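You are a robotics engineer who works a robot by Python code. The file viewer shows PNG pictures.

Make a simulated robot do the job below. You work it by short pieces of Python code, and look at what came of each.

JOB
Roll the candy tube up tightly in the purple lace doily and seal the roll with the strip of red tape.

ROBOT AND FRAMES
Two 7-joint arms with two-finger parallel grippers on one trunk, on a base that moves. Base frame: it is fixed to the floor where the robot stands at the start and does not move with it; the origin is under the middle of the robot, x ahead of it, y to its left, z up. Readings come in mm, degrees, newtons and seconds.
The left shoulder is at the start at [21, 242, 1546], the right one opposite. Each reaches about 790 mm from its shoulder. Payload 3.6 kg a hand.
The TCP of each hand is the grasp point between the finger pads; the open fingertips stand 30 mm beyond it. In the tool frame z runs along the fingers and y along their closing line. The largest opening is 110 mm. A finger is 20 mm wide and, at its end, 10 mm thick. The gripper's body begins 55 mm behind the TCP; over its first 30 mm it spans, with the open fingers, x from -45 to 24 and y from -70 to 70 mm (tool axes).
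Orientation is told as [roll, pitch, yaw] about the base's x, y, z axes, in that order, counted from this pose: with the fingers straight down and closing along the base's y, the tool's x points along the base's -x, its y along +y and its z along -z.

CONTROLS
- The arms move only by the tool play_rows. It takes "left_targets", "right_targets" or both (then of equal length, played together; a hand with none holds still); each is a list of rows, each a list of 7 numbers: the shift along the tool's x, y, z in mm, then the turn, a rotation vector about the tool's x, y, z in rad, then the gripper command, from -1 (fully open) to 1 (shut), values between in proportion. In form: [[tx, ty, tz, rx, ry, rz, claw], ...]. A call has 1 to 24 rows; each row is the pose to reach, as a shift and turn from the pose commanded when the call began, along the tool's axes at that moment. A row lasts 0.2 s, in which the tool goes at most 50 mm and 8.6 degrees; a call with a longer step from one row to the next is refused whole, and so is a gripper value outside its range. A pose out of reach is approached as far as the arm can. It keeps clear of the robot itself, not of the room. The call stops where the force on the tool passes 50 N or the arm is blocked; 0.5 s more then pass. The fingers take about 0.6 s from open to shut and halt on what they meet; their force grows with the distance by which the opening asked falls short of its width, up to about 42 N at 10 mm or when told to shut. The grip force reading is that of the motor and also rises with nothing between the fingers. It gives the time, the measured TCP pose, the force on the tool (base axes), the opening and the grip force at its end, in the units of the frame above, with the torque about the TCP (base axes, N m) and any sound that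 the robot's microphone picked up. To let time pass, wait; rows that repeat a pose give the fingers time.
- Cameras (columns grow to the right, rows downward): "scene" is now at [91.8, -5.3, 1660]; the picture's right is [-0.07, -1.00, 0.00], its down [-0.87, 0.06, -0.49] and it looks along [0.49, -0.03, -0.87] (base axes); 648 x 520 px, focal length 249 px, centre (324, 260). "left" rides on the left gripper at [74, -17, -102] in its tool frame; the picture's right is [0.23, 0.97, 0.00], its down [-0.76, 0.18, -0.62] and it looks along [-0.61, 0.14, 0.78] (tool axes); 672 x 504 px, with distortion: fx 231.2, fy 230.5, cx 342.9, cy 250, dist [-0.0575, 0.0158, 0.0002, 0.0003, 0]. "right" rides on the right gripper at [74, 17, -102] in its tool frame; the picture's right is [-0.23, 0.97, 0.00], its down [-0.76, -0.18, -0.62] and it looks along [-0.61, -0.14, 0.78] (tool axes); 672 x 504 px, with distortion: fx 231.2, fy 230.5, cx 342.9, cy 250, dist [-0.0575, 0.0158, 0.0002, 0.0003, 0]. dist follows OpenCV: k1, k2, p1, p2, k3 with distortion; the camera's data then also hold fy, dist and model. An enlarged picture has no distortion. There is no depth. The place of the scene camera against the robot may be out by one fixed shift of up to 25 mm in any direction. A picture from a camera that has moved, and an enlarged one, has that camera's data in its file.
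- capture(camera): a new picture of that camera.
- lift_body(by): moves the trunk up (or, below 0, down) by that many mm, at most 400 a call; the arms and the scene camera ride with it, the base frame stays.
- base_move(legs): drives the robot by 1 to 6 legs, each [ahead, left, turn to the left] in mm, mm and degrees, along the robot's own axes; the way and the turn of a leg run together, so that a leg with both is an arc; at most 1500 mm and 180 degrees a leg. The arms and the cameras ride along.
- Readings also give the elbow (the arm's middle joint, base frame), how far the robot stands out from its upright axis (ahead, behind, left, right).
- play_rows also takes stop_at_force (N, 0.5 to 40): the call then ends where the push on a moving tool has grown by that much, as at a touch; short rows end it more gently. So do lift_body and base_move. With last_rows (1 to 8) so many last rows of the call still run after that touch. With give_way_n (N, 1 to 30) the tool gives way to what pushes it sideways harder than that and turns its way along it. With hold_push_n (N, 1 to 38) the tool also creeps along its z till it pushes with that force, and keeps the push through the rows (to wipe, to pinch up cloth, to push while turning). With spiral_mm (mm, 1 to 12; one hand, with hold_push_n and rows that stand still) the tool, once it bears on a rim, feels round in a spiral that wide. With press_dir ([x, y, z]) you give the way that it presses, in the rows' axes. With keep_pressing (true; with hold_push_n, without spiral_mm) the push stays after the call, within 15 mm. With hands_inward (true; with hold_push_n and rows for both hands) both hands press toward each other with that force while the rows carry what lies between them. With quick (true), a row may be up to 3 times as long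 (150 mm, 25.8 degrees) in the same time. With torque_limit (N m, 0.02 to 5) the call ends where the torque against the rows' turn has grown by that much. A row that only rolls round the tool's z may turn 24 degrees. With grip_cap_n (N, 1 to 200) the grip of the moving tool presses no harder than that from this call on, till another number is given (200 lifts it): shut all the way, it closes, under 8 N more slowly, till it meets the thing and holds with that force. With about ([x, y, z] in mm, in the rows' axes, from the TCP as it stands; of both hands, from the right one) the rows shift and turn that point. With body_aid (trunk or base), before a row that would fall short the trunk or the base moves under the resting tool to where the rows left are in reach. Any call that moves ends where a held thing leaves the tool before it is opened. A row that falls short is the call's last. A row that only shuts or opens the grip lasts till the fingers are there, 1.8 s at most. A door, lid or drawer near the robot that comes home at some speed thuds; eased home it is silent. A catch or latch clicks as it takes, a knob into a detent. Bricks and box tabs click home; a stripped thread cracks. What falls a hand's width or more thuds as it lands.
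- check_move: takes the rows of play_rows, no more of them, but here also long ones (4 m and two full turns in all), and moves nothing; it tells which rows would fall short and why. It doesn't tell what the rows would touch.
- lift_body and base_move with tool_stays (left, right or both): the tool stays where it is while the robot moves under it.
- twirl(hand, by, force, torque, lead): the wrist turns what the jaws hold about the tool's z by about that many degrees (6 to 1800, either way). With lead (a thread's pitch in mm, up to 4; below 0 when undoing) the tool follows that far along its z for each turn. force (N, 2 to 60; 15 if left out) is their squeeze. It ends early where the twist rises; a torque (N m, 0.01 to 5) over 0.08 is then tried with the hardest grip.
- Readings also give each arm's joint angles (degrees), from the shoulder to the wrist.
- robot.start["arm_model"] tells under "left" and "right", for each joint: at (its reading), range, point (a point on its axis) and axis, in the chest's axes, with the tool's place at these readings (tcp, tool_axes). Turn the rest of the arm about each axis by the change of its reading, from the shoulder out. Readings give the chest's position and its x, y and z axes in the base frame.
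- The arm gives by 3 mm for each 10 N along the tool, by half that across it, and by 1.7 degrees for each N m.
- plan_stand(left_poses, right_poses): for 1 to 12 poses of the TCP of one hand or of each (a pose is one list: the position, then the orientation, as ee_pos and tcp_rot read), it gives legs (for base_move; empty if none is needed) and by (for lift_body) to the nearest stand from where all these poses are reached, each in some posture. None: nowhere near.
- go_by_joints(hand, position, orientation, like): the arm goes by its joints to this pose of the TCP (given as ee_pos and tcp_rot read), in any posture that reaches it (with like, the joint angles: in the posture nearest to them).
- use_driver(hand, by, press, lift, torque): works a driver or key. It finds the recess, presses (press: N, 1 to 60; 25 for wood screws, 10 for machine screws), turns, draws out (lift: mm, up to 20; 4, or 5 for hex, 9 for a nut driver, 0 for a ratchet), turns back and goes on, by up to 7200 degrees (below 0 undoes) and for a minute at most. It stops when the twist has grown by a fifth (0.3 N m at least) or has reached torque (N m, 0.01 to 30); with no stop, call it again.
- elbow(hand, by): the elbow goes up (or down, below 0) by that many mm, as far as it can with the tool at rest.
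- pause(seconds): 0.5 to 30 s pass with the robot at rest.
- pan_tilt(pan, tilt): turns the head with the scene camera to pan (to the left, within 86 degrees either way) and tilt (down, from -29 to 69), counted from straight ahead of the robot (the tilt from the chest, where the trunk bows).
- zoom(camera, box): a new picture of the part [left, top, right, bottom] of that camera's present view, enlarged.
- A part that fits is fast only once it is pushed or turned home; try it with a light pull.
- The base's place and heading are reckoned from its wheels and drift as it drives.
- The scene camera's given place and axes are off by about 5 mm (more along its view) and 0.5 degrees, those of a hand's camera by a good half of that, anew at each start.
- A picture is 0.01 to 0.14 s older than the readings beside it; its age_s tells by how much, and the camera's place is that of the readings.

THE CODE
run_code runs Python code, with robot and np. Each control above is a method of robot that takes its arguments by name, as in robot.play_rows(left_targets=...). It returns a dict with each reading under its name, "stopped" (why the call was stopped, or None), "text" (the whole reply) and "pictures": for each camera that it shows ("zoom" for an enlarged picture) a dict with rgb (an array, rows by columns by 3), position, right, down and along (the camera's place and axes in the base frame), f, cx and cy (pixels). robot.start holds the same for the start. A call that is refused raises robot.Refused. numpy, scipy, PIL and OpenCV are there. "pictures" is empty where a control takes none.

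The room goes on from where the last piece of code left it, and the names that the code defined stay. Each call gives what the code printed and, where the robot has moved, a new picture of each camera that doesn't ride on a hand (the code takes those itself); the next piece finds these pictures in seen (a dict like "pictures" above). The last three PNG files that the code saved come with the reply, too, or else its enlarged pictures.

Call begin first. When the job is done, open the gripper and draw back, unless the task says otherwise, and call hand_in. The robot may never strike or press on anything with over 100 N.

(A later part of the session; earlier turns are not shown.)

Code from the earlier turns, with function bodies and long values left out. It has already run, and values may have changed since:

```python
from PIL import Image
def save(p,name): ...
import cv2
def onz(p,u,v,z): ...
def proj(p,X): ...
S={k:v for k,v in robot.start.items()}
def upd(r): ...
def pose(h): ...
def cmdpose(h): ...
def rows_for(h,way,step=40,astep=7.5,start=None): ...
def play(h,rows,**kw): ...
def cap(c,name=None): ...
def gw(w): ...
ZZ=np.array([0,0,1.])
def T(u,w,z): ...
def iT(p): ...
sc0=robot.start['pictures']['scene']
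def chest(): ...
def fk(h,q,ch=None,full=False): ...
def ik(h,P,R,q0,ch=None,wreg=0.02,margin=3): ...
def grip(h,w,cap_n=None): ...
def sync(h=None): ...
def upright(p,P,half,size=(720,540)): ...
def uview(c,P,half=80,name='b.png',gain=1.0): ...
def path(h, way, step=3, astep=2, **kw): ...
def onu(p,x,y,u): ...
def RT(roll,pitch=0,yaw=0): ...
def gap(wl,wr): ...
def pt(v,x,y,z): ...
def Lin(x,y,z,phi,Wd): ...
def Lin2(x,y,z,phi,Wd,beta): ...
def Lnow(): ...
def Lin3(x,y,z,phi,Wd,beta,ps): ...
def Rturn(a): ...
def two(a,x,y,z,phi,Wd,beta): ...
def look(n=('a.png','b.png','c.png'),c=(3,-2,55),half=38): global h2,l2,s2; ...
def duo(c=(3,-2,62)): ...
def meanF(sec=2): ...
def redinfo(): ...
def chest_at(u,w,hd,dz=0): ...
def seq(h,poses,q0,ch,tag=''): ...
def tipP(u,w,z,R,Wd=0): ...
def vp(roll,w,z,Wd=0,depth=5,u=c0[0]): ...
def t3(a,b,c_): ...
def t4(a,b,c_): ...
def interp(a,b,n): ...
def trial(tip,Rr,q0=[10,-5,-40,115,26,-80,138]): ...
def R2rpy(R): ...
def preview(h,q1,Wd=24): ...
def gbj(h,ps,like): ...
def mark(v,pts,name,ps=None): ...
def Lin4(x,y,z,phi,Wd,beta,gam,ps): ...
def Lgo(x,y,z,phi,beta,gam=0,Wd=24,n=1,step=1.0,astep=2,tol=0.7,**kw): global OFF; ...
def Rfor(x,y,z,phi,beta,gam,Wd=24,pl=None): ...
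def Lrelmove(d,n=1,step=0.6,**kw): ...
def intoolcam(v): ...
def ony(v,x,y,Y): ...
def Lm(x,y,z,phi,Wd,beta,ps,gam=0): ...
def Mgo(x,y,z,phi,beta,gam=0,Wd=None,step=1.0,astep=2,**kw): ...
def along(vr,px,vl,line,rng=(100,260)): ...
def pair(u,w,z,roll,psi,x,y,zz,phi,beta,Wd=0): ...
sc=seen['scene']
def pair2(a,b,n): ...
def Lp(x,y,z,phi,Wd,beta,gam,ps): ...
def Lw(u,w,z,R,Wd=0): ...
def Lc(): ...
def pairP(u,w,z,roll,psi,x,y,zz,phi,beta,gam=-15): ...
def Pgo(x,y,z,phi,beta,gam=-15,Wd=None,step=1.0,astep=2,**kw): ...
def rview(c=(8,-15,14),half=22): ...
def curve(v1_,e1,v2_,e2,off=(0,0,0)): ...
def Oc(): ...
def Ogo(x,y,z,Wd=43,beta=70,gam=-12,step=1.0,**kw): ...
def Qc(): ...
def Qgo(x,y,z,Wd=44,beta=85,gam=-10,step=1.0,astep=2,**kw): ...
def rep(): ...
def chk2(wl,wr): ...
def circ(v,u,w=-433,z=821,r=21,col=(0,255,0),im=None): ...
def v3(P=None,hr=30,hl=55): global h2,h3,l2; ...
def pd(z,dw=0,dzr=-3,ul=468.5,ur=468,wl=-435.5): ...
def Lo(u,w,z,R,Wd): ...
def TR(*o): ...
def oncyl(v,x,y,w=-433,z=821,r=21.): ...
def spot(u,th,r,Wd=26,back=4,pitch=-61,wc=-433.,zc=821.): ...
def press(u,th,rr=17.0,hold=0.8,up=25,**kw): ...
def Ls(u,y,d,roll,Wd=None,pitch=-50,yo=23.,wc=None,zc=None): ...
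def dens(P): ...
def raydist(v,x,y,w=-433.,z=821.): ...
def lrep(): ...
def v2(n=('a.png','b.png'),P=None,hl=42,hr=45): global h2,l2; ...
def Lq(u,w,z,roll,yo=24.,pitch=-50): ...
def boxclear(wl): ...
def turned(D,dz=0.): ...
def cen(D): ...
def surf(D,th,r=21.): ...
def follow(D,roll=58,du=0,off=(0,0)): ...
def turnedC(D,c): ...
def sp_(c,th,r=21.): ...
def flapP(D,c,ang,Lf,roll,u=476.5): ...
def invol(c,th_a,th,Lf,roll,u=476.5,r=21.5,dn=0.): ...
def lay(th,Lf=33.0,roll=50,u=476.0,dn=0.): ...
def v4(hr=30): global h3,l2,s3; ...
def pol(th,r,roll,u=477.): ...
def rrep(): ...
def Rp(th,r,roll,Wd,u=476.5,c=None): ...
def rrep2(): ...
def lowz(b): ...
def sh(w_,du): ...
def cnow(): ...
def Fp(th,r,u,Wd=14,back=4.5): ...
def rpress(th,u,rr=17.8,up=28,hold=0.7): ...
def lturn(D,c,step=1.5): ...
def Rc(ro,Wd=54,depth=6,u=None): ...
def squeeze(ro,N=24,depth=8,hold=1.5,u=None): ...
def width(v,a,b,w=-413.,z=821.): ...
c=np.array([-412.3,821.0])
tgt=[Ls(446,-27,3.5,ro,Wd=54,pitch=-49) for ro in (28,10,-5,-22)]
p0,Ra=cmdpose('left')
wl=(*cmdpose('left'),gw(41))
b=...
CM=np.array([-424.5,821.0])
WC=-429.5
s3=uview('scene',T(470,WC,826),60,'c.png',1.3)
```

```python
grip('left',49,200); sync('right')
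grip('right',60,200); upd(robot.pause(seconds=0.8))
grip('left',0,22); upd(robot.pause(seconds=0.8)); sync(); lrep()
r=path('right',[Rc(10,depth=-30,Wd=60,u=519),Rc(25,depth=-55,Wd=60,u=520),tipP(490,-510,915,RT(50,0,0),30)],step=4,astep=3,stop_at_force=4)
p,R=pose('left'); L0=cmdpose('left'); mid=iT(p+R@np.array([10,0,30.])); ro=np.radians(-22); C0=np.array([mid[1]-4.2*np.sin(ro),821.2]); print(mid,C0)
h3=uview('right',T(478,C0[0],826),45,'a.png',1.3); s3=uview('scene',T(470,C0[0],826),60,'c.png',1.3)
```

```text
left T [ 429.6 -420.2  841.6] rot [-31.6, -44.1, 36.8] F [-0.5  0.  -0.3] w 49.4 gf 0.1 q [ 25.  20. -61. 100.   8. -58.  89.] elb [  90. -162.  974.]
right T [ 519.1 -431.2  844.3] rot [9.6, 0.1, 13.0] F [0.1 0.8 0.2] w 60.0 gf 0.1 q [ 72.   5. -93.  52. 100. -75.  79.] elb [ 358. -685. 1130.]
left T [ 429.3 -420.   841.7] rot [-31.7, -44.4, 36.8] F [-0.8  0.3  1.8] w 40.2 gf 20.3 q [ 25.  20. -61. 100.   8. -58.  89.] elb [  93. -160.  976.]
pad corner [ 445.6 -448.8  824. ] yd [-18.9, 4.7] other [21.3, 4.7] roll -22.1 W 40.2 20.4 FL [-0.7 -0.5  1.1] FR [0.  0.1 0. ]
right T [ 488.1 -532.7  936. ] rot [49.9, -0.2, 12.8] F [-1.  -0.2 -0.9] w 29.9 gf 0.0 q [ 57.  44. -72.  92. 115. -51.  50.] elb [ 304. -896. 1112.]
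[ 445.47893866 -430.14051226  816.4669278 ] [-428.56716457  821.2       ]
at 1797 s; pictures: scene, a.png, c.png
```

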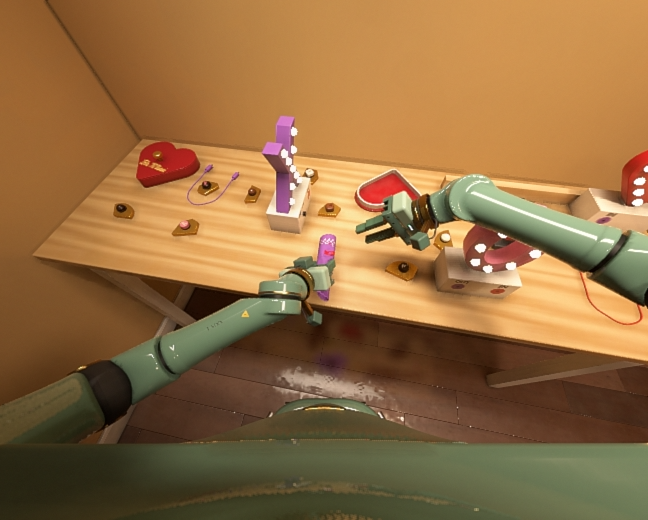

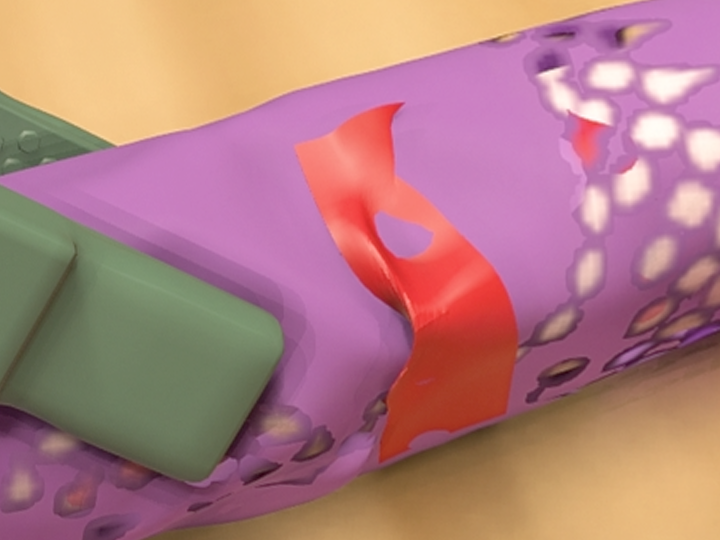

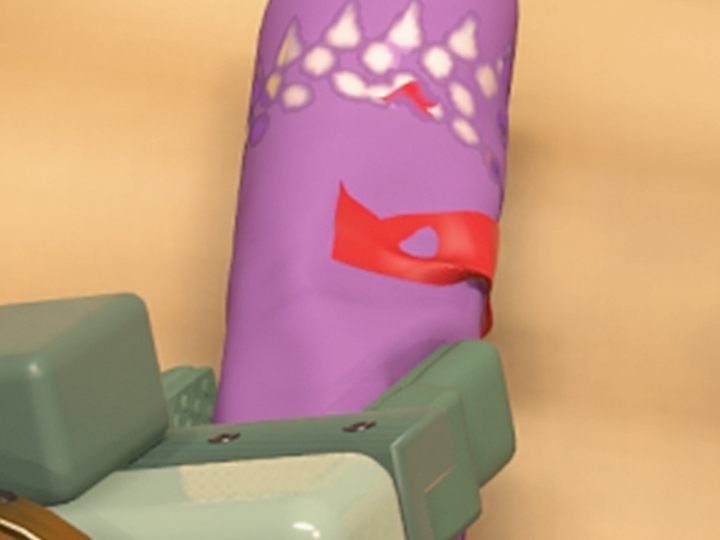

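```python
def cnow():
    p,R=pose('left'); Q=R@L0[1].T; return iT(p+Q@(T(450,*C0)-L0[0]))[1:]
ws=[turnedC(0,(C0[0],835)),turnedC(18,(-424,858)),turnedC(36,(-420,878))]
wr=(*cmdpose('right'),gw(30)); print([gap(a,wr) for a in ws]); seq('left',ws,S['left_joint angles'],chest(),'L')
r=path('right',[tipP(488,-500,915,RT(62,0,0),10)],step=4,astep=3)
r=path('left',ws,step=2.5,astep=2,stop_at_force=8); lrep(); c=cnow(); print(c)
h3=uview('right',T(478,c[0]-8,c[1]+6),45,'a.png',1.3); s3=uview('scene',T(470,c[0],c[1]+5),60,'b.png',1.3); l2=uview('left',T(470,c[0],c[1]),55,'c.png',1.5)
```

```text
[71.9, 93.4, 87.2]
L
  [25, 20, -61, 102, 10, -61, 89] e0 m42@4 elb[93, -158, 976] wr[286, -374, 971]
  [24, 26, -57, 105, 14, -43, 91] e0 m39@4 elb[79, -128, 985] wr[286, -330, 971]
  [22, 30, -55, 103, 17, -23, 93] e0 m41@4 elb[67, -110, 990] wr[286, -296, 956]
STOP stopped in row 3 (right hand): the arm was blocked (forearm on something outside); the commanded pose is now the measured one
right T [ 486.5 -524.   942.4] rot [54.4, -1.2, 13.3] F [ 0.1 -0.5 -0.3] w 15.0 gf 0.0 q [ 55.  43. -69.  91. 118. -50.  44.] elb [ 301. -896. 1103.]
left T [ 432.  -403.1  891.2] rot [-67.6, -23.4, 57.8] F [-0.2  0.1 -0.2] w 40.0 gf 20.0 q [ 22.  29. -54. 102.  18. -24.  91.] elb [  71. -114.  989.]
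pad corner [ 448.3 -436.6  893.7] yd [-65.2, -32.3] other [-25.2, -32.3] roll -58.1 W 40.0 20.2 FL [ 0.4  0.4 -1. ] FR [ 0.3 -0.2  0. ]
[-421.96486823  879.64499924]
at 1804 s; hardest press of base, trunk or arm so far: 36 N; pictures: scene, a.png, b.png, c.png
```

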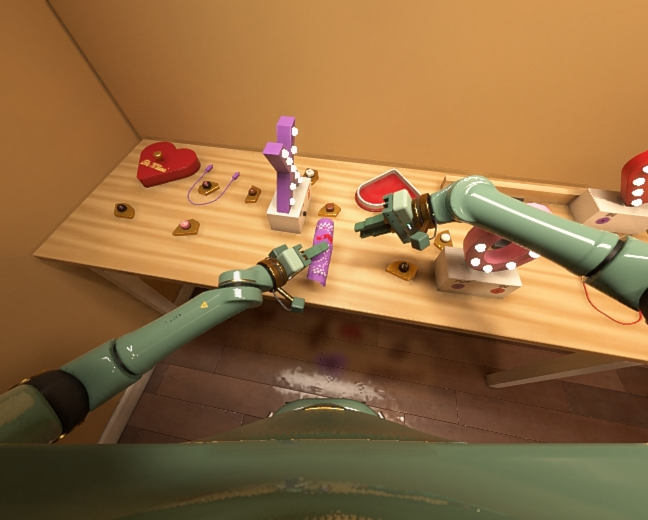

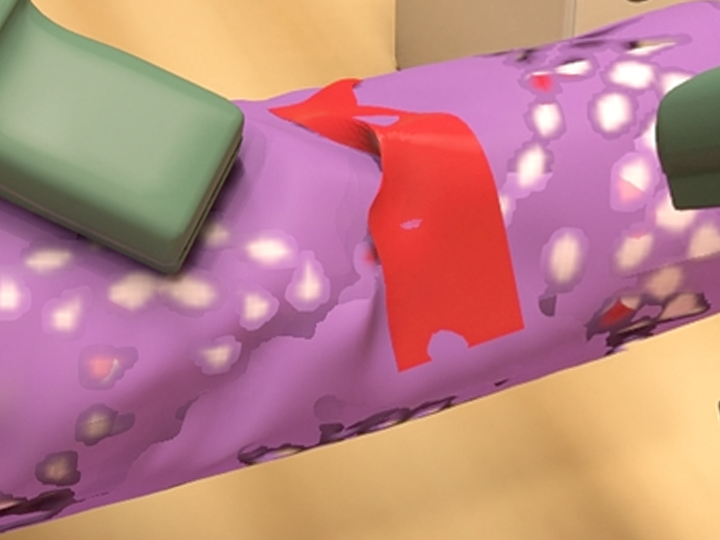

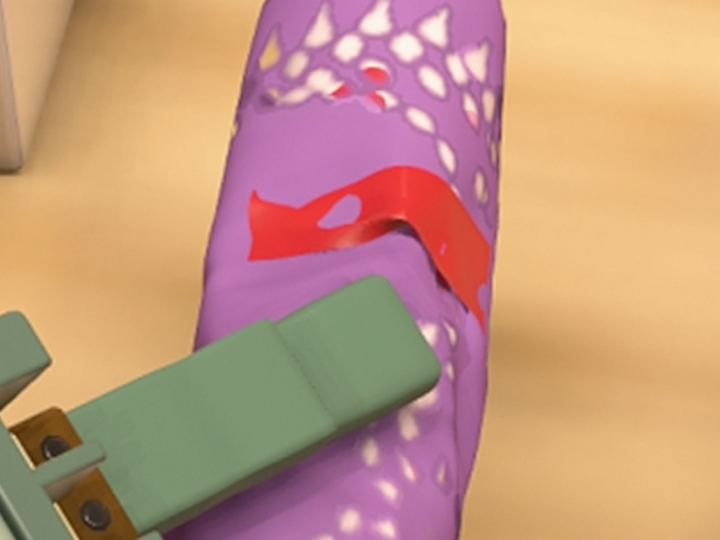

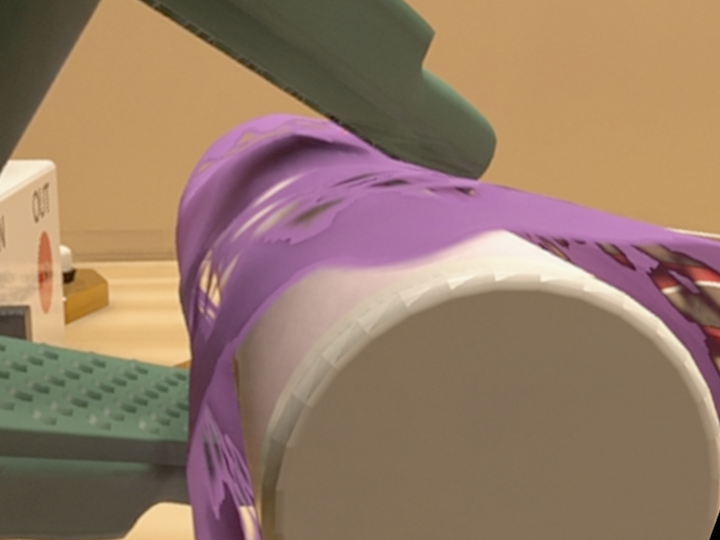

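```python
sync('right')
r=path('right',[tipP(487,-488,940,RT(48,0,0),15),tipP(487,-470,945,RT(40,0,0),15)],step=3,astep=2)
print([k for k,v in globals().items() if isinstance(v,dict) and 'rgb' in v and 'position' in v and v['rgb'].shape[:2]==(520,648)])
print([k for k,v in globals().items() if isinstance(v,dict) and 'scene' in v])
sN=uview('scene',T(470,-800,900),230,'a.png',1.2)
p_=robot.start['pictures']['scene']; v=upright(p_,T(470,-800,900),230); save(v,'b.png')
print(iT(p_['position']).round())
```

```text
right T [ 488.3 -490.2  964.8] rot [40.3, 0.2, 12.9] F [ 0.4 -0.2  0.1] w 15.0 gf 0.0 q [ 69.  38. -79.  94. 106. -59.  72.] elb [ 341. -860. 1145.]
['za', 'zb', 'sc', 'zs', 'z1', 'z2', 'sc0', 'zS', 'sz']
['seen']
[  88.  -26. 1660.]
at 1808 s; hardest press of base, trunk or arm so far: 36 N; pictures: scene, a.png, b.png
```

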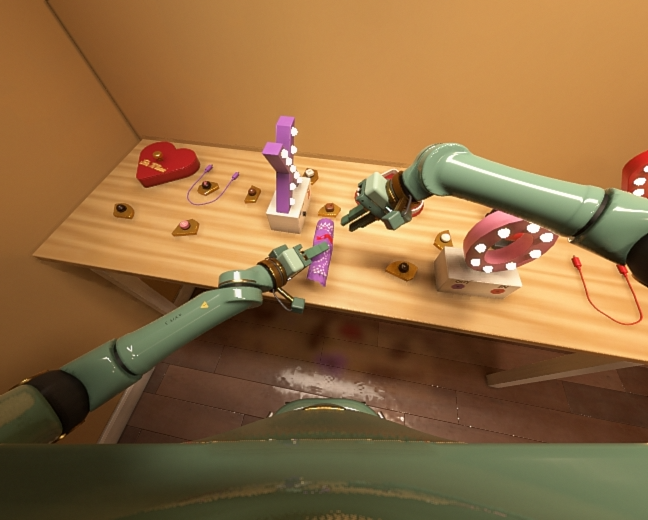

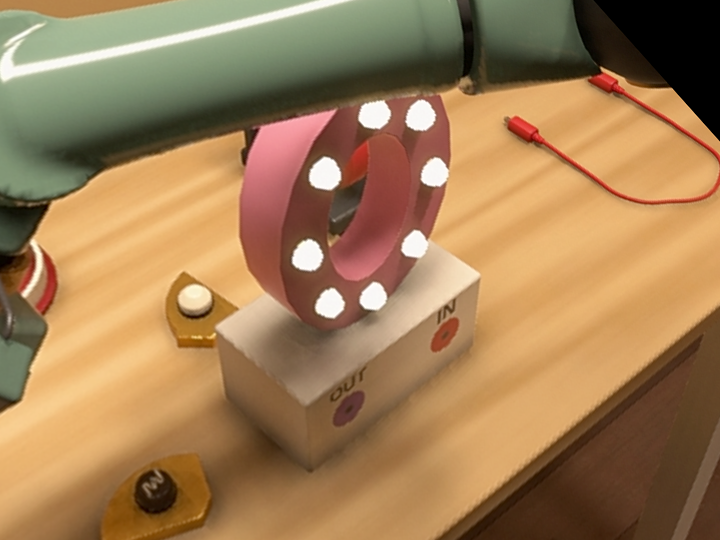

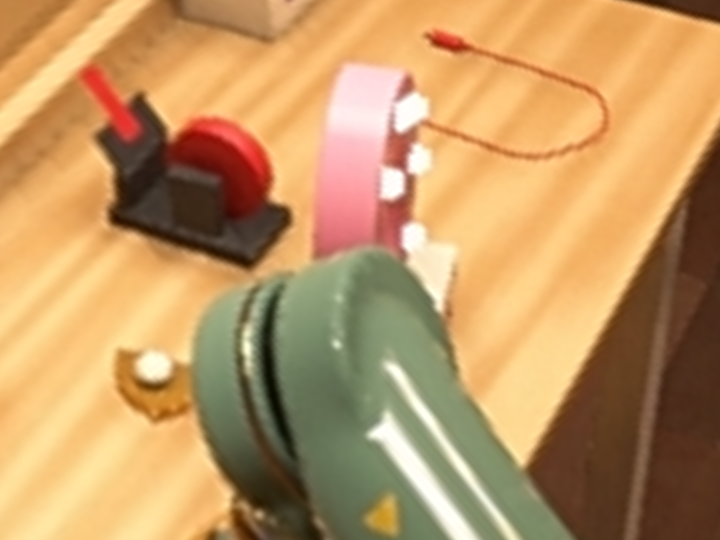

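```python
for k in ['sc','sc0','za','zb','zs','z1','z2','zS','sz']: print(k,iT(globals()[k]['position']).round(),round(globals()[k]['f']))
print('now',[iT(onz(sN,x,y,z)).round().tolist() for x,y,z in [(310,470,800),(226,398,800),(472,345,800),(308,410,860),(217,325,860),(480,275,860)]])
ims=[]
for k in ('sc','sc0'):
    v=upright(globals()[k],T(470,-800,900),230); im=v['rgb'].copy()
    P=[onz(sN,x,y,800) for x,y in [(226,398),(310,470),(472,345)]]
    cv2.polylines(im,[proj(v,P).round().astype(np.int32)],False,(0,255,0),1); ims.append(im)
Image.fromarray(ims[0]).save('a.png'); Image.fromarray(ims[1]).save('b.png')
```

```text
sc [ 118. -485. 1375.] 249
sc0 [  88.  -26. 1660.] 249
za [  88.  -26. 1660.] 734
zb [  88.  -26. 1660.] 734
zs [ 105.  -30. 1468.] 1345
z1 [ 121. -448. 1417.] 996
z2 [ 121. -448. 1417.] 1076
zS [ 172. -448. 1337.] 1467
sz [ 100. -308. 1362.] 1635
now [[429.0, -720.0, 800.0], [513.0, -715.0, 800.0], [433.0, -876.0, 800.0], [431.0, -722.0, 860.0], [524.0, -722.0, 860.0], [441.0, -885.0, 860.0]]
at 1808 s; hardest press of base, trunk or arm so far: 36 N; pictures: a.png, b.png
```

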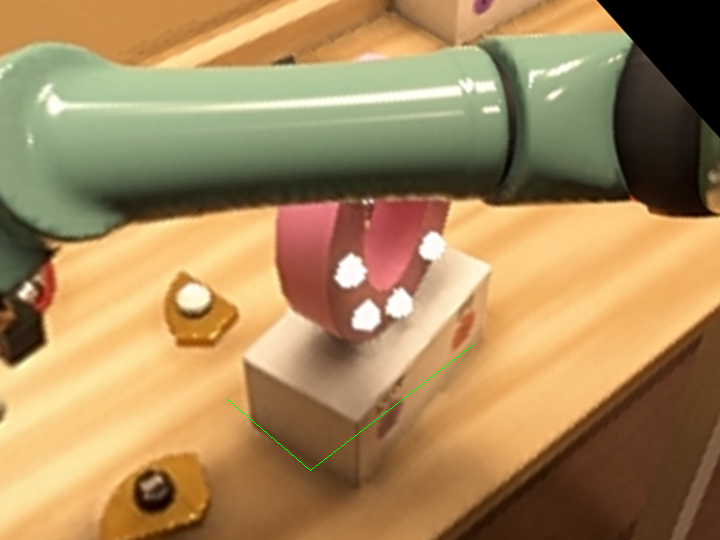

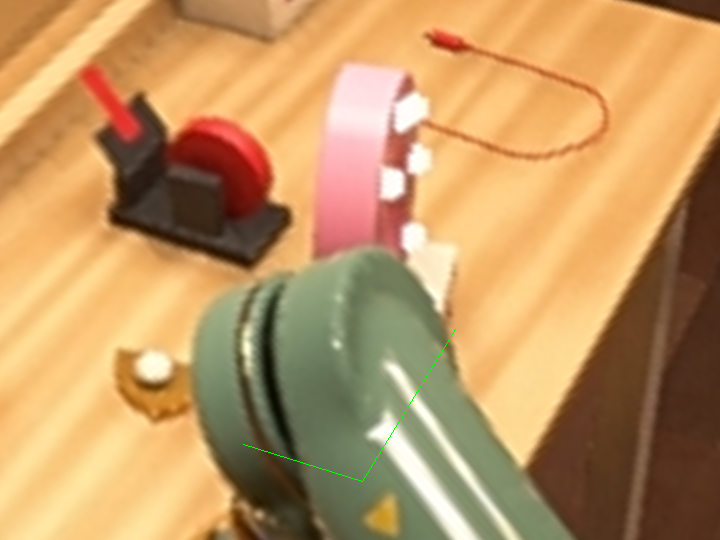

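```python
vs=upright(sc,T(470,-800,900),230); v0=upright(sc0,T(470,-800,900),230)
def corners(v,pts,z): return np.array([iT(onz(v,x,y,z))[:2] for x,y in pts])
for z in (860,866,872):
    print(z,'now',corners(sN,[(308,410),(217,325),(480,275)],z).round().tolist(),'sc',corners(vs,[(357,418),(245,358),(490,268)],z).round().tolist(),'start',corners(v0,[(455,247)],z).round().tolist())
print('bottom now',corners(sN,[(310,470),(226,398),(472,345)],800).round().tolist(),'sc',corners(vs,[(360,485),(254,418),(487,335)],800).round().tolist())
ims=[]
for k in ('za','zb','zs','z1','z2','zS','sz'):
    q=proj(globals()[k],T(470,-800,860))[0]; print(k,q.round())
```

```text
860 now [[431.0, -722.0], [524.0, -722.0], [441.0, -885.0]] sc [[406.0, -741.0], [489.0, -719.0], [441.0, -895.0]] start [[442.0, -891.0]]
866 now [[427.0, -720.0], [520.0, -720.0], [437.0, -880.0]] sc [[403.0, -738.0], [485.0, -716.0], [437.0, -890.0]] start [[440.0, -884.0]]
872 now [[424.0, -717.0], [515.0, -717.0], [433.0, -876.0]] sc [[400.0, -735.0], [481.0, -713.0], [434.0, -886.0]] start [[437.0, -878.0]]
bottom now [[429.0, -720.0], [513.0, -715.0], [433.0, -876.0]] sc [[399.0, -736.0], [487.0, -718.0], [433.0, -891.0]]
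za [922. 179.]
zb [392. 297.]
zs [851. 107.]
z1 [989. 508.]
z2 [243. 441.]
zS [1257.  130.]
sz [1290. -145.]
at 1808 s; hardest press of base, trunk or arm so far: 36 N; pictures: none, as the robot has not moved
```

```python
print([onu(sN,x,y,461).round().tolist() for x,y in [(325,172),(307,254),(329,302),(373,296),(414,243),(434,172),(420,116),(374,115)]])
print([onu(sN,x,y,499).round().tolist() for x,y in [(240,215),(255,130),(252,275)]])
def ring(c,ang):
    a=np.radians(ang); lw=np.array([np.sin(a),-np.cos(a),0]); nu=np.array([np.cos(a),np.sin(a),0])
    return np.array([np.array([c[0],c[1],950])+lw*72*np.cos(t)+np.array([0,0,92*np.sin(t)])+nu*k for t in np.radians(np.arange(0,360,6)) for k in (-20,0,20)])
RING=ring((482,-803),3.5); RING0=ring((465,-807),12.8)
def armpts(q,ch=None):
    pts=fk('right',np.array(q,float),chest() if ch is None else ch,full=True)[2]; return iT(pts[3]),iT(pts[5])
def lampd(q,Rg=None):
    Rg=RING if Rg is None else Rg; e,w_=armpts(q); d=w_-e; t=np.clip((Rg-e)@d/(d@d),0,1); return round(float(np.linalg.norm(Rg-e-t[:,None]*d,axis=1).min()))
past={'block':[55,43,-69,91,118,-50,44],'t1797':[57,44,-72,92,115,-51,50],'t1754':[61,42,-77,92,109,-52,58],'t1553 roll72':[36,26,-52,70,133,-53,12],'t1531':[45,30,-64,78,118,-46,31],'t1429':[45,34,-65,82,118,-47,33],'t1315':[49,35,-71,82,110,-46,45],'t1305':[52,36,-73,87,108,-46,51],'t1301':[54,38,-74,91,106,-46,61],'t1294':[57,40,-76,96,106,-44,77],'now':S['right_joint angles']}
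for k,q in past.items(): print(k,lampd(q),lampd(q,RING0),[x.round().tolist() for x in armpts(q)])
```

```text
[[461.0, -766.0, 1005.0], [461.0, -751.0, 953.0], [461.0, -766.0, 901.0], [461.0, -803.0, 881.0], [461.0, -839.0, 905.0], [461.0, -854.0, 957.0], [461.0, -839.0, 1007.0], [461.0, -802.0, 1026.0]]
[[499.0, -733.0, 968.0], [499.0, -749.0, 1021.0], [499.0, -737.0, 916.0]]
block 53 48 [[303.0, -894.0, 1104.0], [489.0, -678.0, 1052.0]]
t1797 55 51 [[305.0, -898.0, 1111.0], [486.0, -679.0, 1055.0]]
t1754 68 63 [[317.0, -886.0, 1119.0], [485.0, -658.0, 1059.0]]
t1553 roll72 51 40 [[259.0, -824.0, 1015.0], [475.0, -655.0, 922.0]]
t1531 59 47 [[288.0, -836.0, 1045.0], [477.0, -630.0, 968.0]]
t1429 51 39 [[285.0, -856.0, 1053.0], [471.0, -648.0, 975.0]]
t1315 50 38 [[296.0, -858.0, 1066.0], [472.0, -646.0, 978.0]]
t1305 63 51 [[304.0, -861.0, 1077.0], [467.0, -634.0, 1003.0]]
t1301 68 57 [[307.0, -870.0, 1088.0], [464.0, -636.0, 1022.0]]
t1294 80 69 [[311.0, -878.0, 1101.0], [456.0, -634.0, 1045.0]]
now 110 104 [[342.0, -862.0, 1143.0], [489.0, -614.0, 1112.0]]
at 1808 s; hardest press of base, trunk or arm so far: 36 N; pictures: none, as the robot has not moved
```

```python
c=cnow(); print([oncyl(h3,x,y,w=c[0]+2,z=c[1],r=r_) for x,y,r_ in [(400,372,22),(524,327,22),(412,223,22),(372,262,22),(382,128,24),(455,115,24),(272,110,22)]])
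def Cp(th,r,u,c,back=0.):
    """closed tips; face tangent at th; the gap between the fingers lies 'back' mm ahead of the tangent point"""
    a=np.radians(th); q=sp_(c,th,r)+back*np.array([-np.cos(a),np.sin(a)]); return tipP(u,q[0],q[1],RT(180-th,0,0))
def lampseq(ws,q=None):
    q=np.array(S['right_joint angles'] if q is None else q,float); out=[]
    for w_ in ws:
        q,e=ik('right',w_[0],w_[1],q,chest()); out.append((lampd(q),round(e)))
    return out
for D,cc,du in ((36,(-420,878),0),(36,(-395,890),-10),(50,(-395,890),-10),(50,(-385,900),-10),(44,(-385,920),-10)):
    wl=sh(turnedC(D,cc),du); wl=(wl[0],wl[1],gw(40)); t0=108+D-36
    ws=[Cp(t0+k,22,484+du,cc,back=5) for k in (0,12,25,45,65,80)]
    print(D,cc,'lamp',lampseq(ws),'gap',[gap(wl,b) for b in ws])
    seq('left',[wl],S['left_joint angles'],chest(),'')
```

```text
[(478.8, 88), (495.5, 94), (483.0, 137), (476.9, 128), (483.1, 169), (492.8, 168), None]
36 (-420, 878) lamp [(50, 0), (63, 0), (85, 0), (119, 0), (161, 0), (213, 0)] gap [19.0, 16.2, 15.4, 15.4, 15.3, 15.4]

  [21, 30, -54, 103, 18, -23, 91] e0 m41@4 elb[65, -112, 989] wr[286, -296, 956]
36 (-395, 890) lamp [(70, 0), (81, 0), (99, 0), (129, 0), (177, 0), (235, 0)] gap [19.0, 16.2, 15.4, 15.4, 15.3, 15.4]

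  [21, 35, -53, 108, 20, -23, 91] e0 m36@4 elb[55, -87, 1002] wr[276, -271, 968]
50 (-395, 890) lamp [(81, 0), (101, 0), (125, 0), (172, 0), (240, 0), (286, 13)] gap [19.0, 16.2, 15.4, 15.4, 15.3, 15.4]

  [20, 36, -54, 101, 20, -4, 92] e0 m43@4 elb[50, -86, 1002] wr[276, -256, 936]
50 (-385, 900) lamp [(87, 0), (107, 0), (132, 0), (181, 0), (252, 0), (289, 17)] gap [19.0, 16.2, 15.4, 15.4, 15.3, 15.4]

  [21, 38, -54, 103, 21, -5, 93] e0 m41@4 elb[50, -76, 1009] wr[276, -246, 946]
44 (-385, 920) lamp [(83, 0), (101, 0), (124, 0), (168, 0), (233, 0), (300, 0)] gap [19.0, 16.2, 15.4, 15.4, 15.3, 15.4]

  [22, 39, -52, 110, 23, -17, 94] e0 m34@4 elb[52, -70, 1014] wr[276, -252, 980]
at 1808 s; hardest press of base, trunk or arm so far: 36 N; pictures: none, as the robot has not moved
```

```python
CC=np.array([-388.,905.]); DU=-10
wl=sh(turnedC(30,CC),DU)
wrB=tipP(478,-455,945,RT(45,0,0))
print(gap((wl[0],wl[1],gw(40)),wrB),gap((wl[0],wl[1],gw(40)),(*cmdpose('right'),gw(15))))
r=path('left',[wl],step=2.5,astep=2,stop_at_force=8); lrep(); c=cnow(); print(c)
ws=[Cp(118,55,475,c,back=5),Cp(116,36,475,c,back=5)]
print(lampseq(ws+[Cp(116,20,475,c,back=5)]))
grip('right',0,15)
r=path('right',ws[:1],step=3,astep=2,stop_at_force=5); print('lamp',lampd(S['right_joint angles']))
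h3=uview('right',T(470,c[0]-10,c[1]+6),40,'a.png',1.3); s3=uview('scene',T(470,c[0],c[1]+5),55,'b.png',1.3); l2=uview('left',T(470,c[0],c[1]),55,'c.png',1.5)
```

```text
53.2 65.8
left T [ 422.7 -371.4  917.9] rot [-62.8, -27.5, 55.8] F [ 3.3 -0.7 -4.2] w 40.0 gf 19.7 q [ 24.  37. -55. 112.  21. -33.  95.] elb [  65.  -78. 1008.]
pad corner [ 439.  -405.1  916.9] yd [-60.4, -78.0] other [-20.4, -78.0] roll -52.1 W 40.0 20.0 FL [ 3.5 -1.8 -3.5] FR [ 0.1  0.1 -0.3]
[-389.02898398  904.43141339]
[(71, 0), (73, 0), (79, 0)]
right T [ 489.4 -490.2  965.2] rot [39.9, 0.4, 13.0] F [-0.2 -0.6 -0.7] w 0.2 gf 0.0 q [ 69.  38. -79.  94. 106. -59.  73.] elb [ 341. -861. 1142.]
off by 5.2
right T [ 477.8 -465.   945.9] rot [62.3, 0.4, 13.0] F [-0.5 -0.5  0.6] w 0.2 gf 0.1 q [ 51.  36. -66.  89. 117. -45.  42.] elb [ 303. -860. 1077.]
lamp 68
at 1816 s; hardest press of base, trunk or arm so far: 36 N; pictures: scene, a.png, b.png, c.png
```

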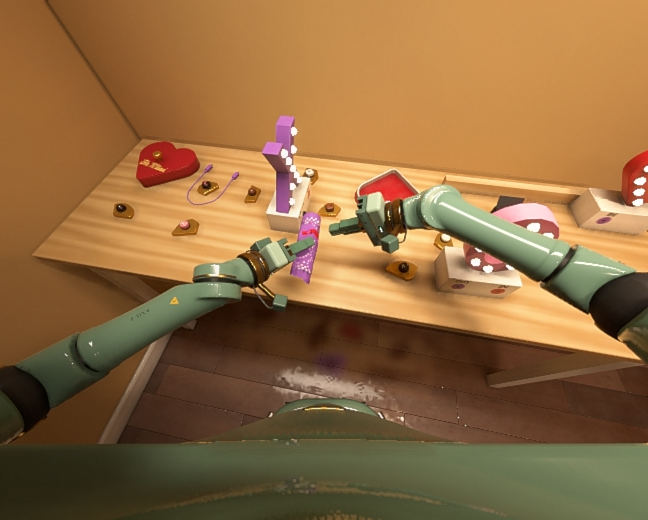

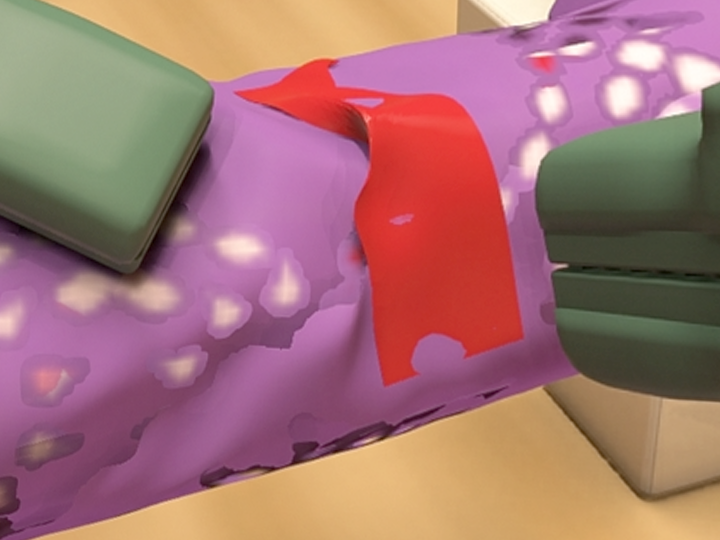

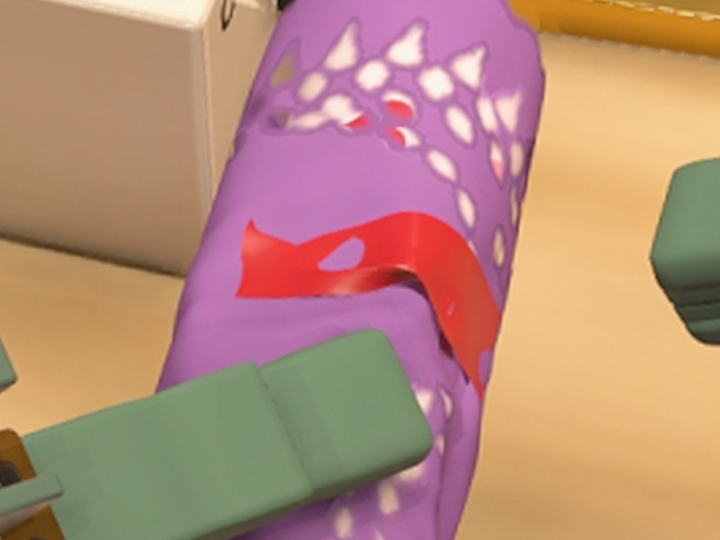

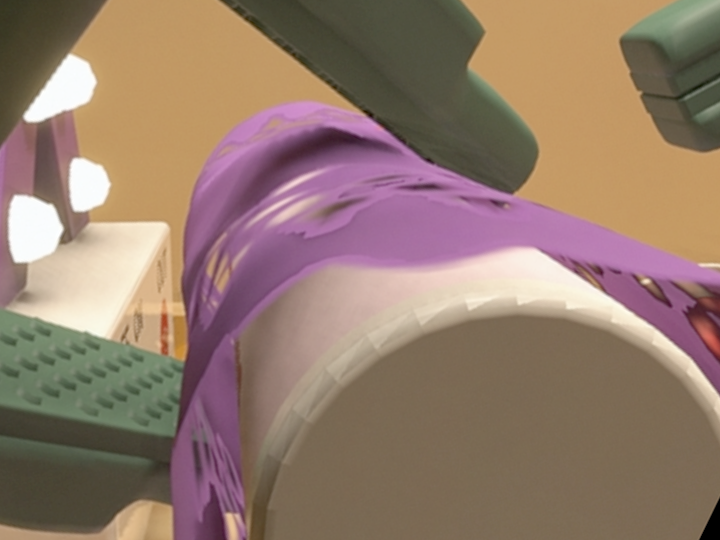

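```python
r=upd(robot.pause(seconds=1.5)); print(r['text'][:1400])
print(iT(S['left_mean force']).round(1),iT(S['right_mean force']).round(1),iT(cmdpose('right')[0]).round(1),iT(ws[0][0]).round(1),iT(pose('right')[0]).round(1))
uview('scene',T(400,-330,900),220,'a.png',1.2); uview('scene',T(470,-800,900),230,'b.png',1.2)
q=cap('left'); save(q,'c.png')
```

```text
time_s: 1817.9
left_ee_pos: [494.0, -266.5, 919.6]
left_tcp_rot: [-63.1, -27.5, 55.7]
left_force: [0.4, 0.1, -0.3]
left_mean force: [0.17, -0.03, -1.2]
left_wrist_torque: [0.03, 0.03, 0.02]
left_grip_width: 40.0
left_grip_force: 20.6
left_joint angles: [24.3, 37.0, -54.5, 112.1, 20.7, -32.6, 94.5]
left_elbow: [81.9, -60.4, 1008.0]
right_ee_pos: [570.4, -345.6, 946.1]
right_tcp_rot: [62.3, 0.4, 13.0]
right_force: [0.3, 0.3, 0.8]
right_mean force: [0.18, -0.13, -0.11]
right_wrist_torque: [0.0, 0.02, -0.03]
right_grip_width: 0.2
right_grip_force: 0.1
right_joint angles: [51.3, 35.5, -66.0, 89.1, 117.3, -45.0, 42.3]
right_elbow: [488.5, -769.8, 1076.9]
trunk travel left (down, up): [-370.0, 393.0]
robot x, y, heading: [100.0, -496.6, 22.8]
stands out: [532.0, 310.0, 485.0, 478.0]
chest position: [129.0, -485.9, 1255.2]
chest axes: [[0.9172, 0.3875, -0.0929], [-0.3892, 0.9212, 0.0], [0.0856, 0.0362, 0.9957]]
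head pan, tilt: [0.1, 58.1]
hardest press of base, trunk or arm so far: 36 N
stops so far: 1
[ 0.2 -0.1 -1.2] [ 0.1 -0.2 -0.1] [ 475.  -461.7  948.8] [ 475.  -461.7  948.8] [ 478.  -465.1  946.1]
at 1818 s; hardest press of base, trunk or arm so far: 36 N; pictures: scene, a.png, b.png, c.png
```

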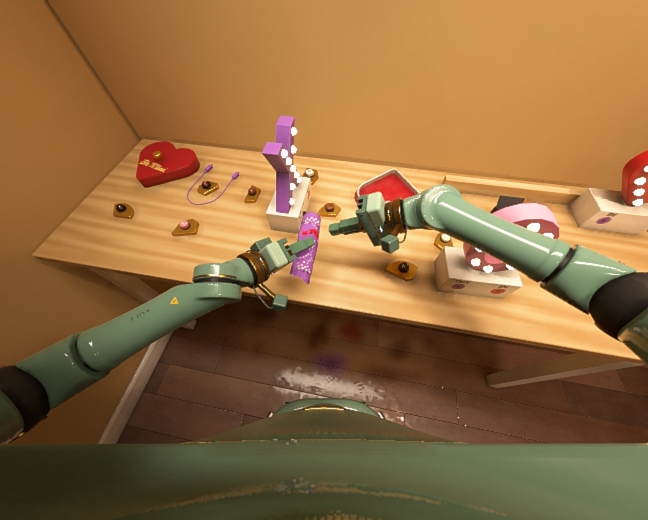

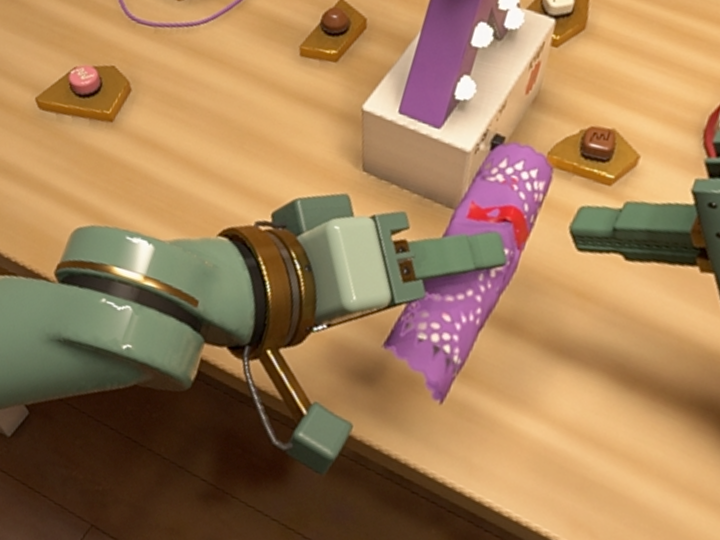

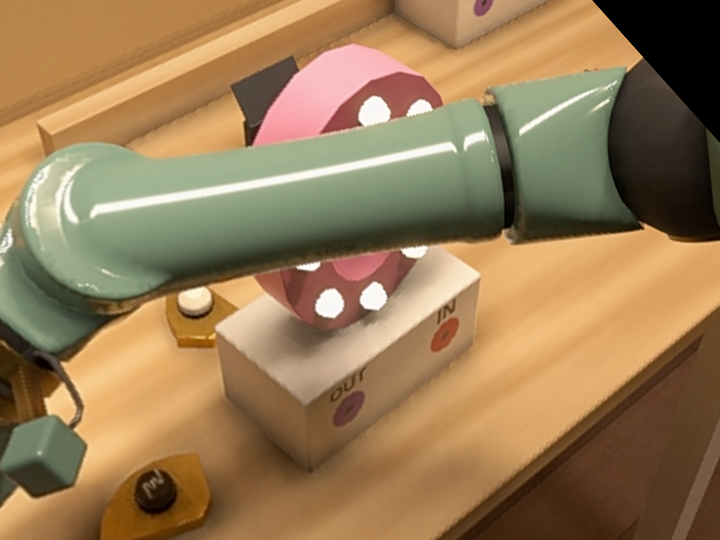

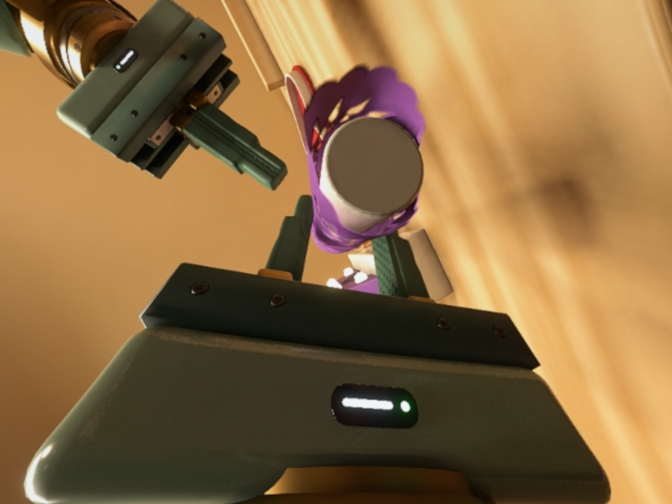

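```python
sync('right'); c=cnow(); print(c)
print([oncyl(h3,x,y,w=c[0]+1,z=c[1],r=r_) for x,y,r_ in [(386,386,22),(523,338,22),(402,220,22),(362,262,22),(370,115,24),(455,97,24)]])
CK=c.copy(); UK=476.
def crep():
    upd(robot.pause(seconds=0.6)); p,R=pose('right'); t=iT(p+30*R[:,2]); c=cnow(); F=iT(S['right_mean force']); n=iT(-R[:,2])[1:]; tt=iT(R[:,1])[1:]; v=t[1:]-c
    o=dict(th=round(180-np.degrees(np.arctan2(tt[1],tt[0]))),r=round(float(v@n),1),back=round(float(v@tt),1),u=round(float(t[0]),1),Fn=round(float(F[1:]@n),1),Ft=round(float(F[1:]@tt),1),Fu=round(float(F[0]),1),lamp=lampd(S['right_joint angles']),WL=S['left_grip_width'])
    print(o); return o
r=play('right',rows_for('right',[Cp(114,32,UK,CK,back=5)],2.5,2),stop_at_force=4); o=crep()
rr=24.
while True:
    play('right',rows_for('right',[Cp(114,rr,UK,CK,back=5)],1,2)); o=crep()
    if o['Fn']>2.3 or rr<15: break
    rr-=1.5
print(rr)
def v5():
    global h3,s3,l2
    c=cnow(); h3=uview('right',T(474,c[0]-12,c[1]+12),32,'a.png',1.4); s3=uview('scene',T(472,c[0]-5,c[1]+12),42,'b.png',1.3); l2=uview('left',T(472,c[0]-4,c[1]+4),50,'c.png',1.5)
v5()
```

```text
[-388.4789206  906.2569273]
[(468.8, 77), (485.4, 83), (472.3, 127), (466.8, 118), (472.0, 157), (482.2, 157)]
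{'th': 114, 'r': 30.2, 'back': 5.2, 'u': 474.6, 'Fn': -0.0, 'Ft': -0.2, 'Fu': 0.1, 'lamp': 73, 'WL': 40.0}
{'th': 114, 'r': 23.9, 'back': 4.6, 'u': 475.4, 'Fn': -0.4, 'Ft': 0.0, 'Fu': 0.0, 'lamp': 76, 'WL': 40.0}
{'th': 114, 'r': 22.1, 'back': 5.8, 'u': 476.3, 'Fn': -0.0, 'Ft': -0.3, 'Fu': -0.1, 'lamp': 76, 'WL': 40.0}
{'th': 114, 'r': 20.5, 'back': 4.8, 'u': 475.2, 'Fn': 0.4, 'Ft': 0.1, 'Fu': -0.0, 'lamp': 76, 'WL': 40.0}
{'th': 114, 'r': 19.7, 'back': 5.3, 'u': 476.1, 'Fn': 1.9, 'Ft': -0.1, 'Fu': 0.1, 'lamp': 77, 'WL': 40.0}
{'th': 114, 'r': 20.5, 'back': 3.4, 'u': 474.4, 'Fn': 3.1, 'Ft': 0.3, 'Fu': 1.1, 'lamp': 78, 'WL': 40.0}
18.0
at 1828 s; hardest press of base, trunk or arm so far: 36 N; pictures: scene, a.png, b.png, c.png
```

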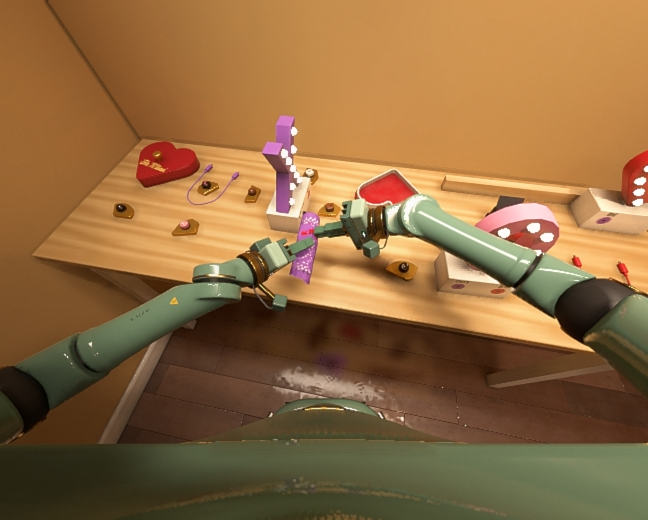

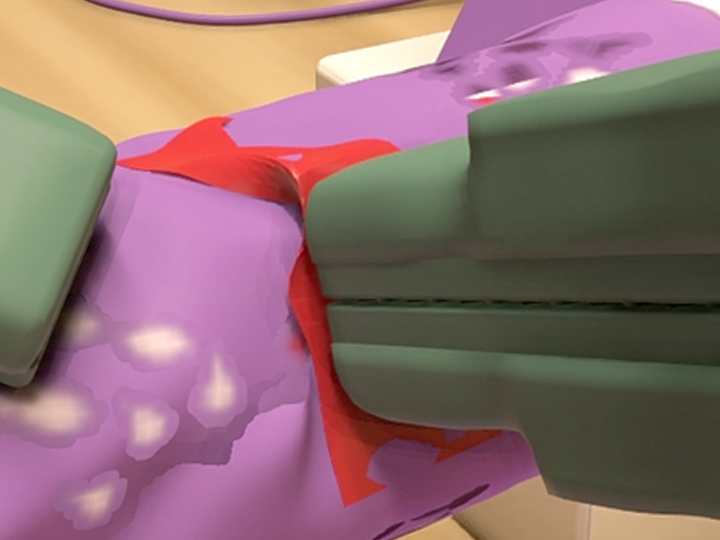

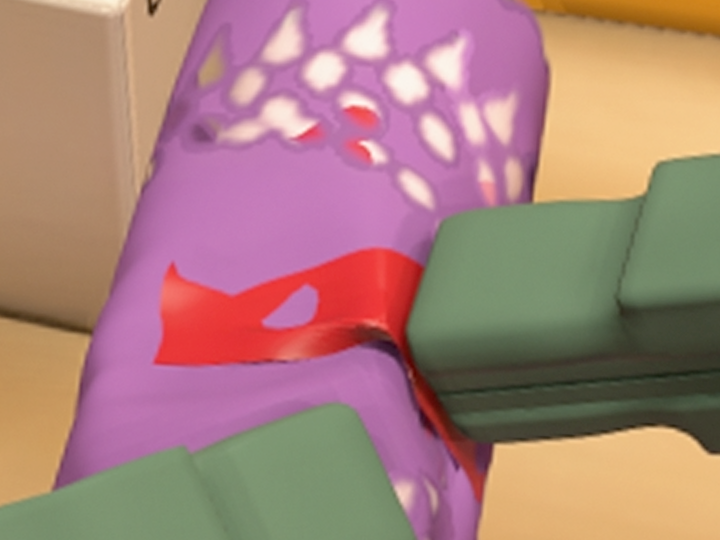

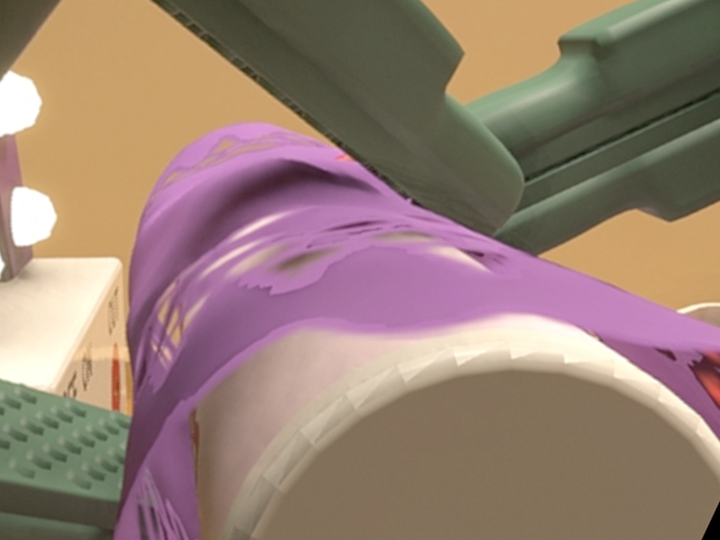

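```python
for th in (120,126):
    play('right',rows_for('right',[Cp(th,18.6,UK,CK,back=5)],0.7,1.2),stop_at_force=6); o=crep()
v5()
```

```text
{'th': 120, 'r': 19.9, 'back': 6.1, 'u': 475.3, 'Fn': 2.8, 'Ft': -1.2, 'Fu': 0.4, 'lamp': 84, 'WL': 40.0}
{'th': 126, 'r': 18.7, 'back': 5.4, 'u': 475.7, 'Fn': 3.9, 'Ft': -1.9, 'Fu': 0.2, 'lamp': 95, 'WL': 40.0}
at 1833 s; hardest press of base, trunk or arm so far: 36 N; pictures: scene, a.png, b.png, c.png
```

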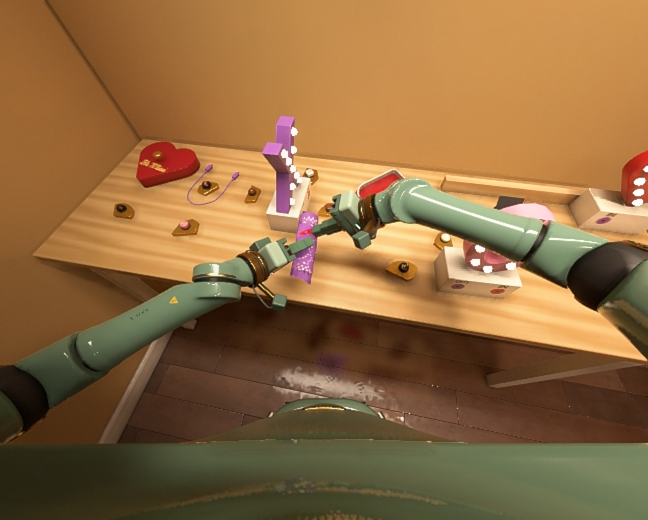

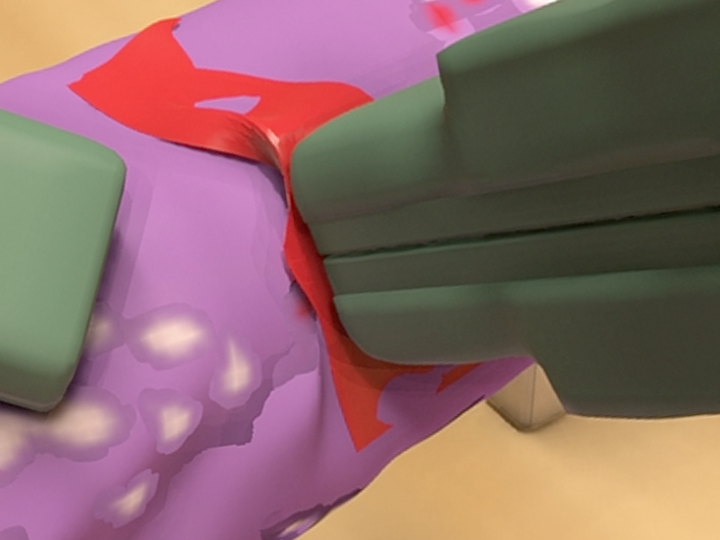

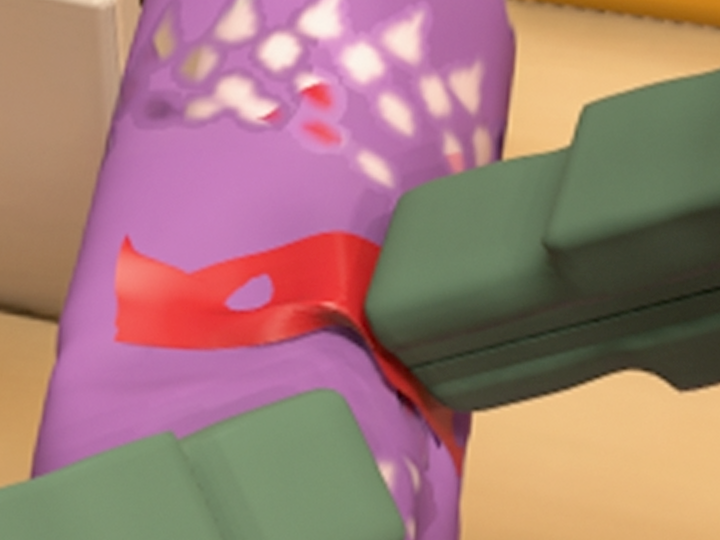

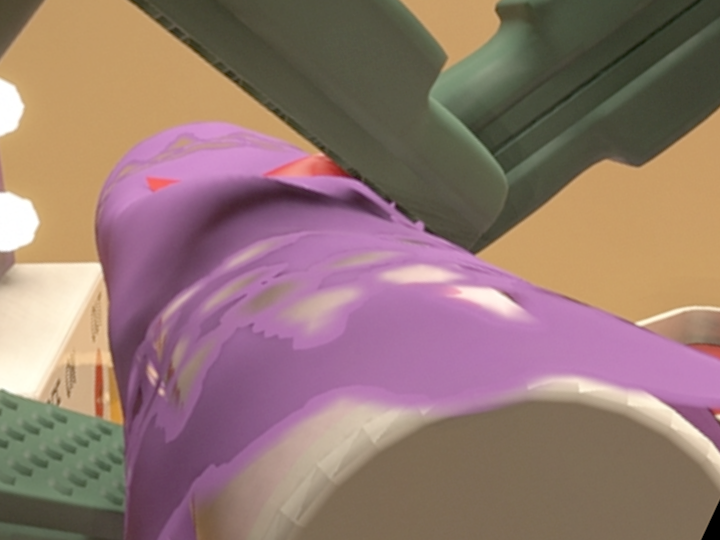

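```python
for th in (118,111):
    play('right',rows_for('right',[Cp(th,18.6,UK,CK,back=5)],0.7,1.2),stop_at_force=6); o=crep()
play('right',rows_for('right',[Cp(111,25,UK,CK,back=5)],1,1.2))
grip('left',0,33); upd(robot.pause(seconds=0.8)); print(S['left_grip_force'])
v5()
```

```text
{'th': 118, 'r': 19.2, 'back': 6.7, 'u': 475.6, 'Fn': 2.8, 'Ft': -0.5, 'Fu': 1.6, 'lamp': 83, 'WL': 40.0}
{'th': 111, 'r': 18.4, 'back': 6.2, 'u': 476.5, 'Fn': 3.8, 'Ft': 2.4, 'Fu': -0.3, 'lamp': 75, 'WL': 40.0}
left T [ 422.7 -371.3  919.6] rot [-62.6, -27.3, 55.2] F [ 0.3 -0.6 -1.3] w 39.5 gf 31.9 q [ 25.  37. -55. 112.  22. -33.  94.] elb [  66.  -75. 1013.]
32.2
at 1842 s; hardest press of base, trunk or arm so far: 36 N; pictures: scene, a.png, b.png, c.png
```

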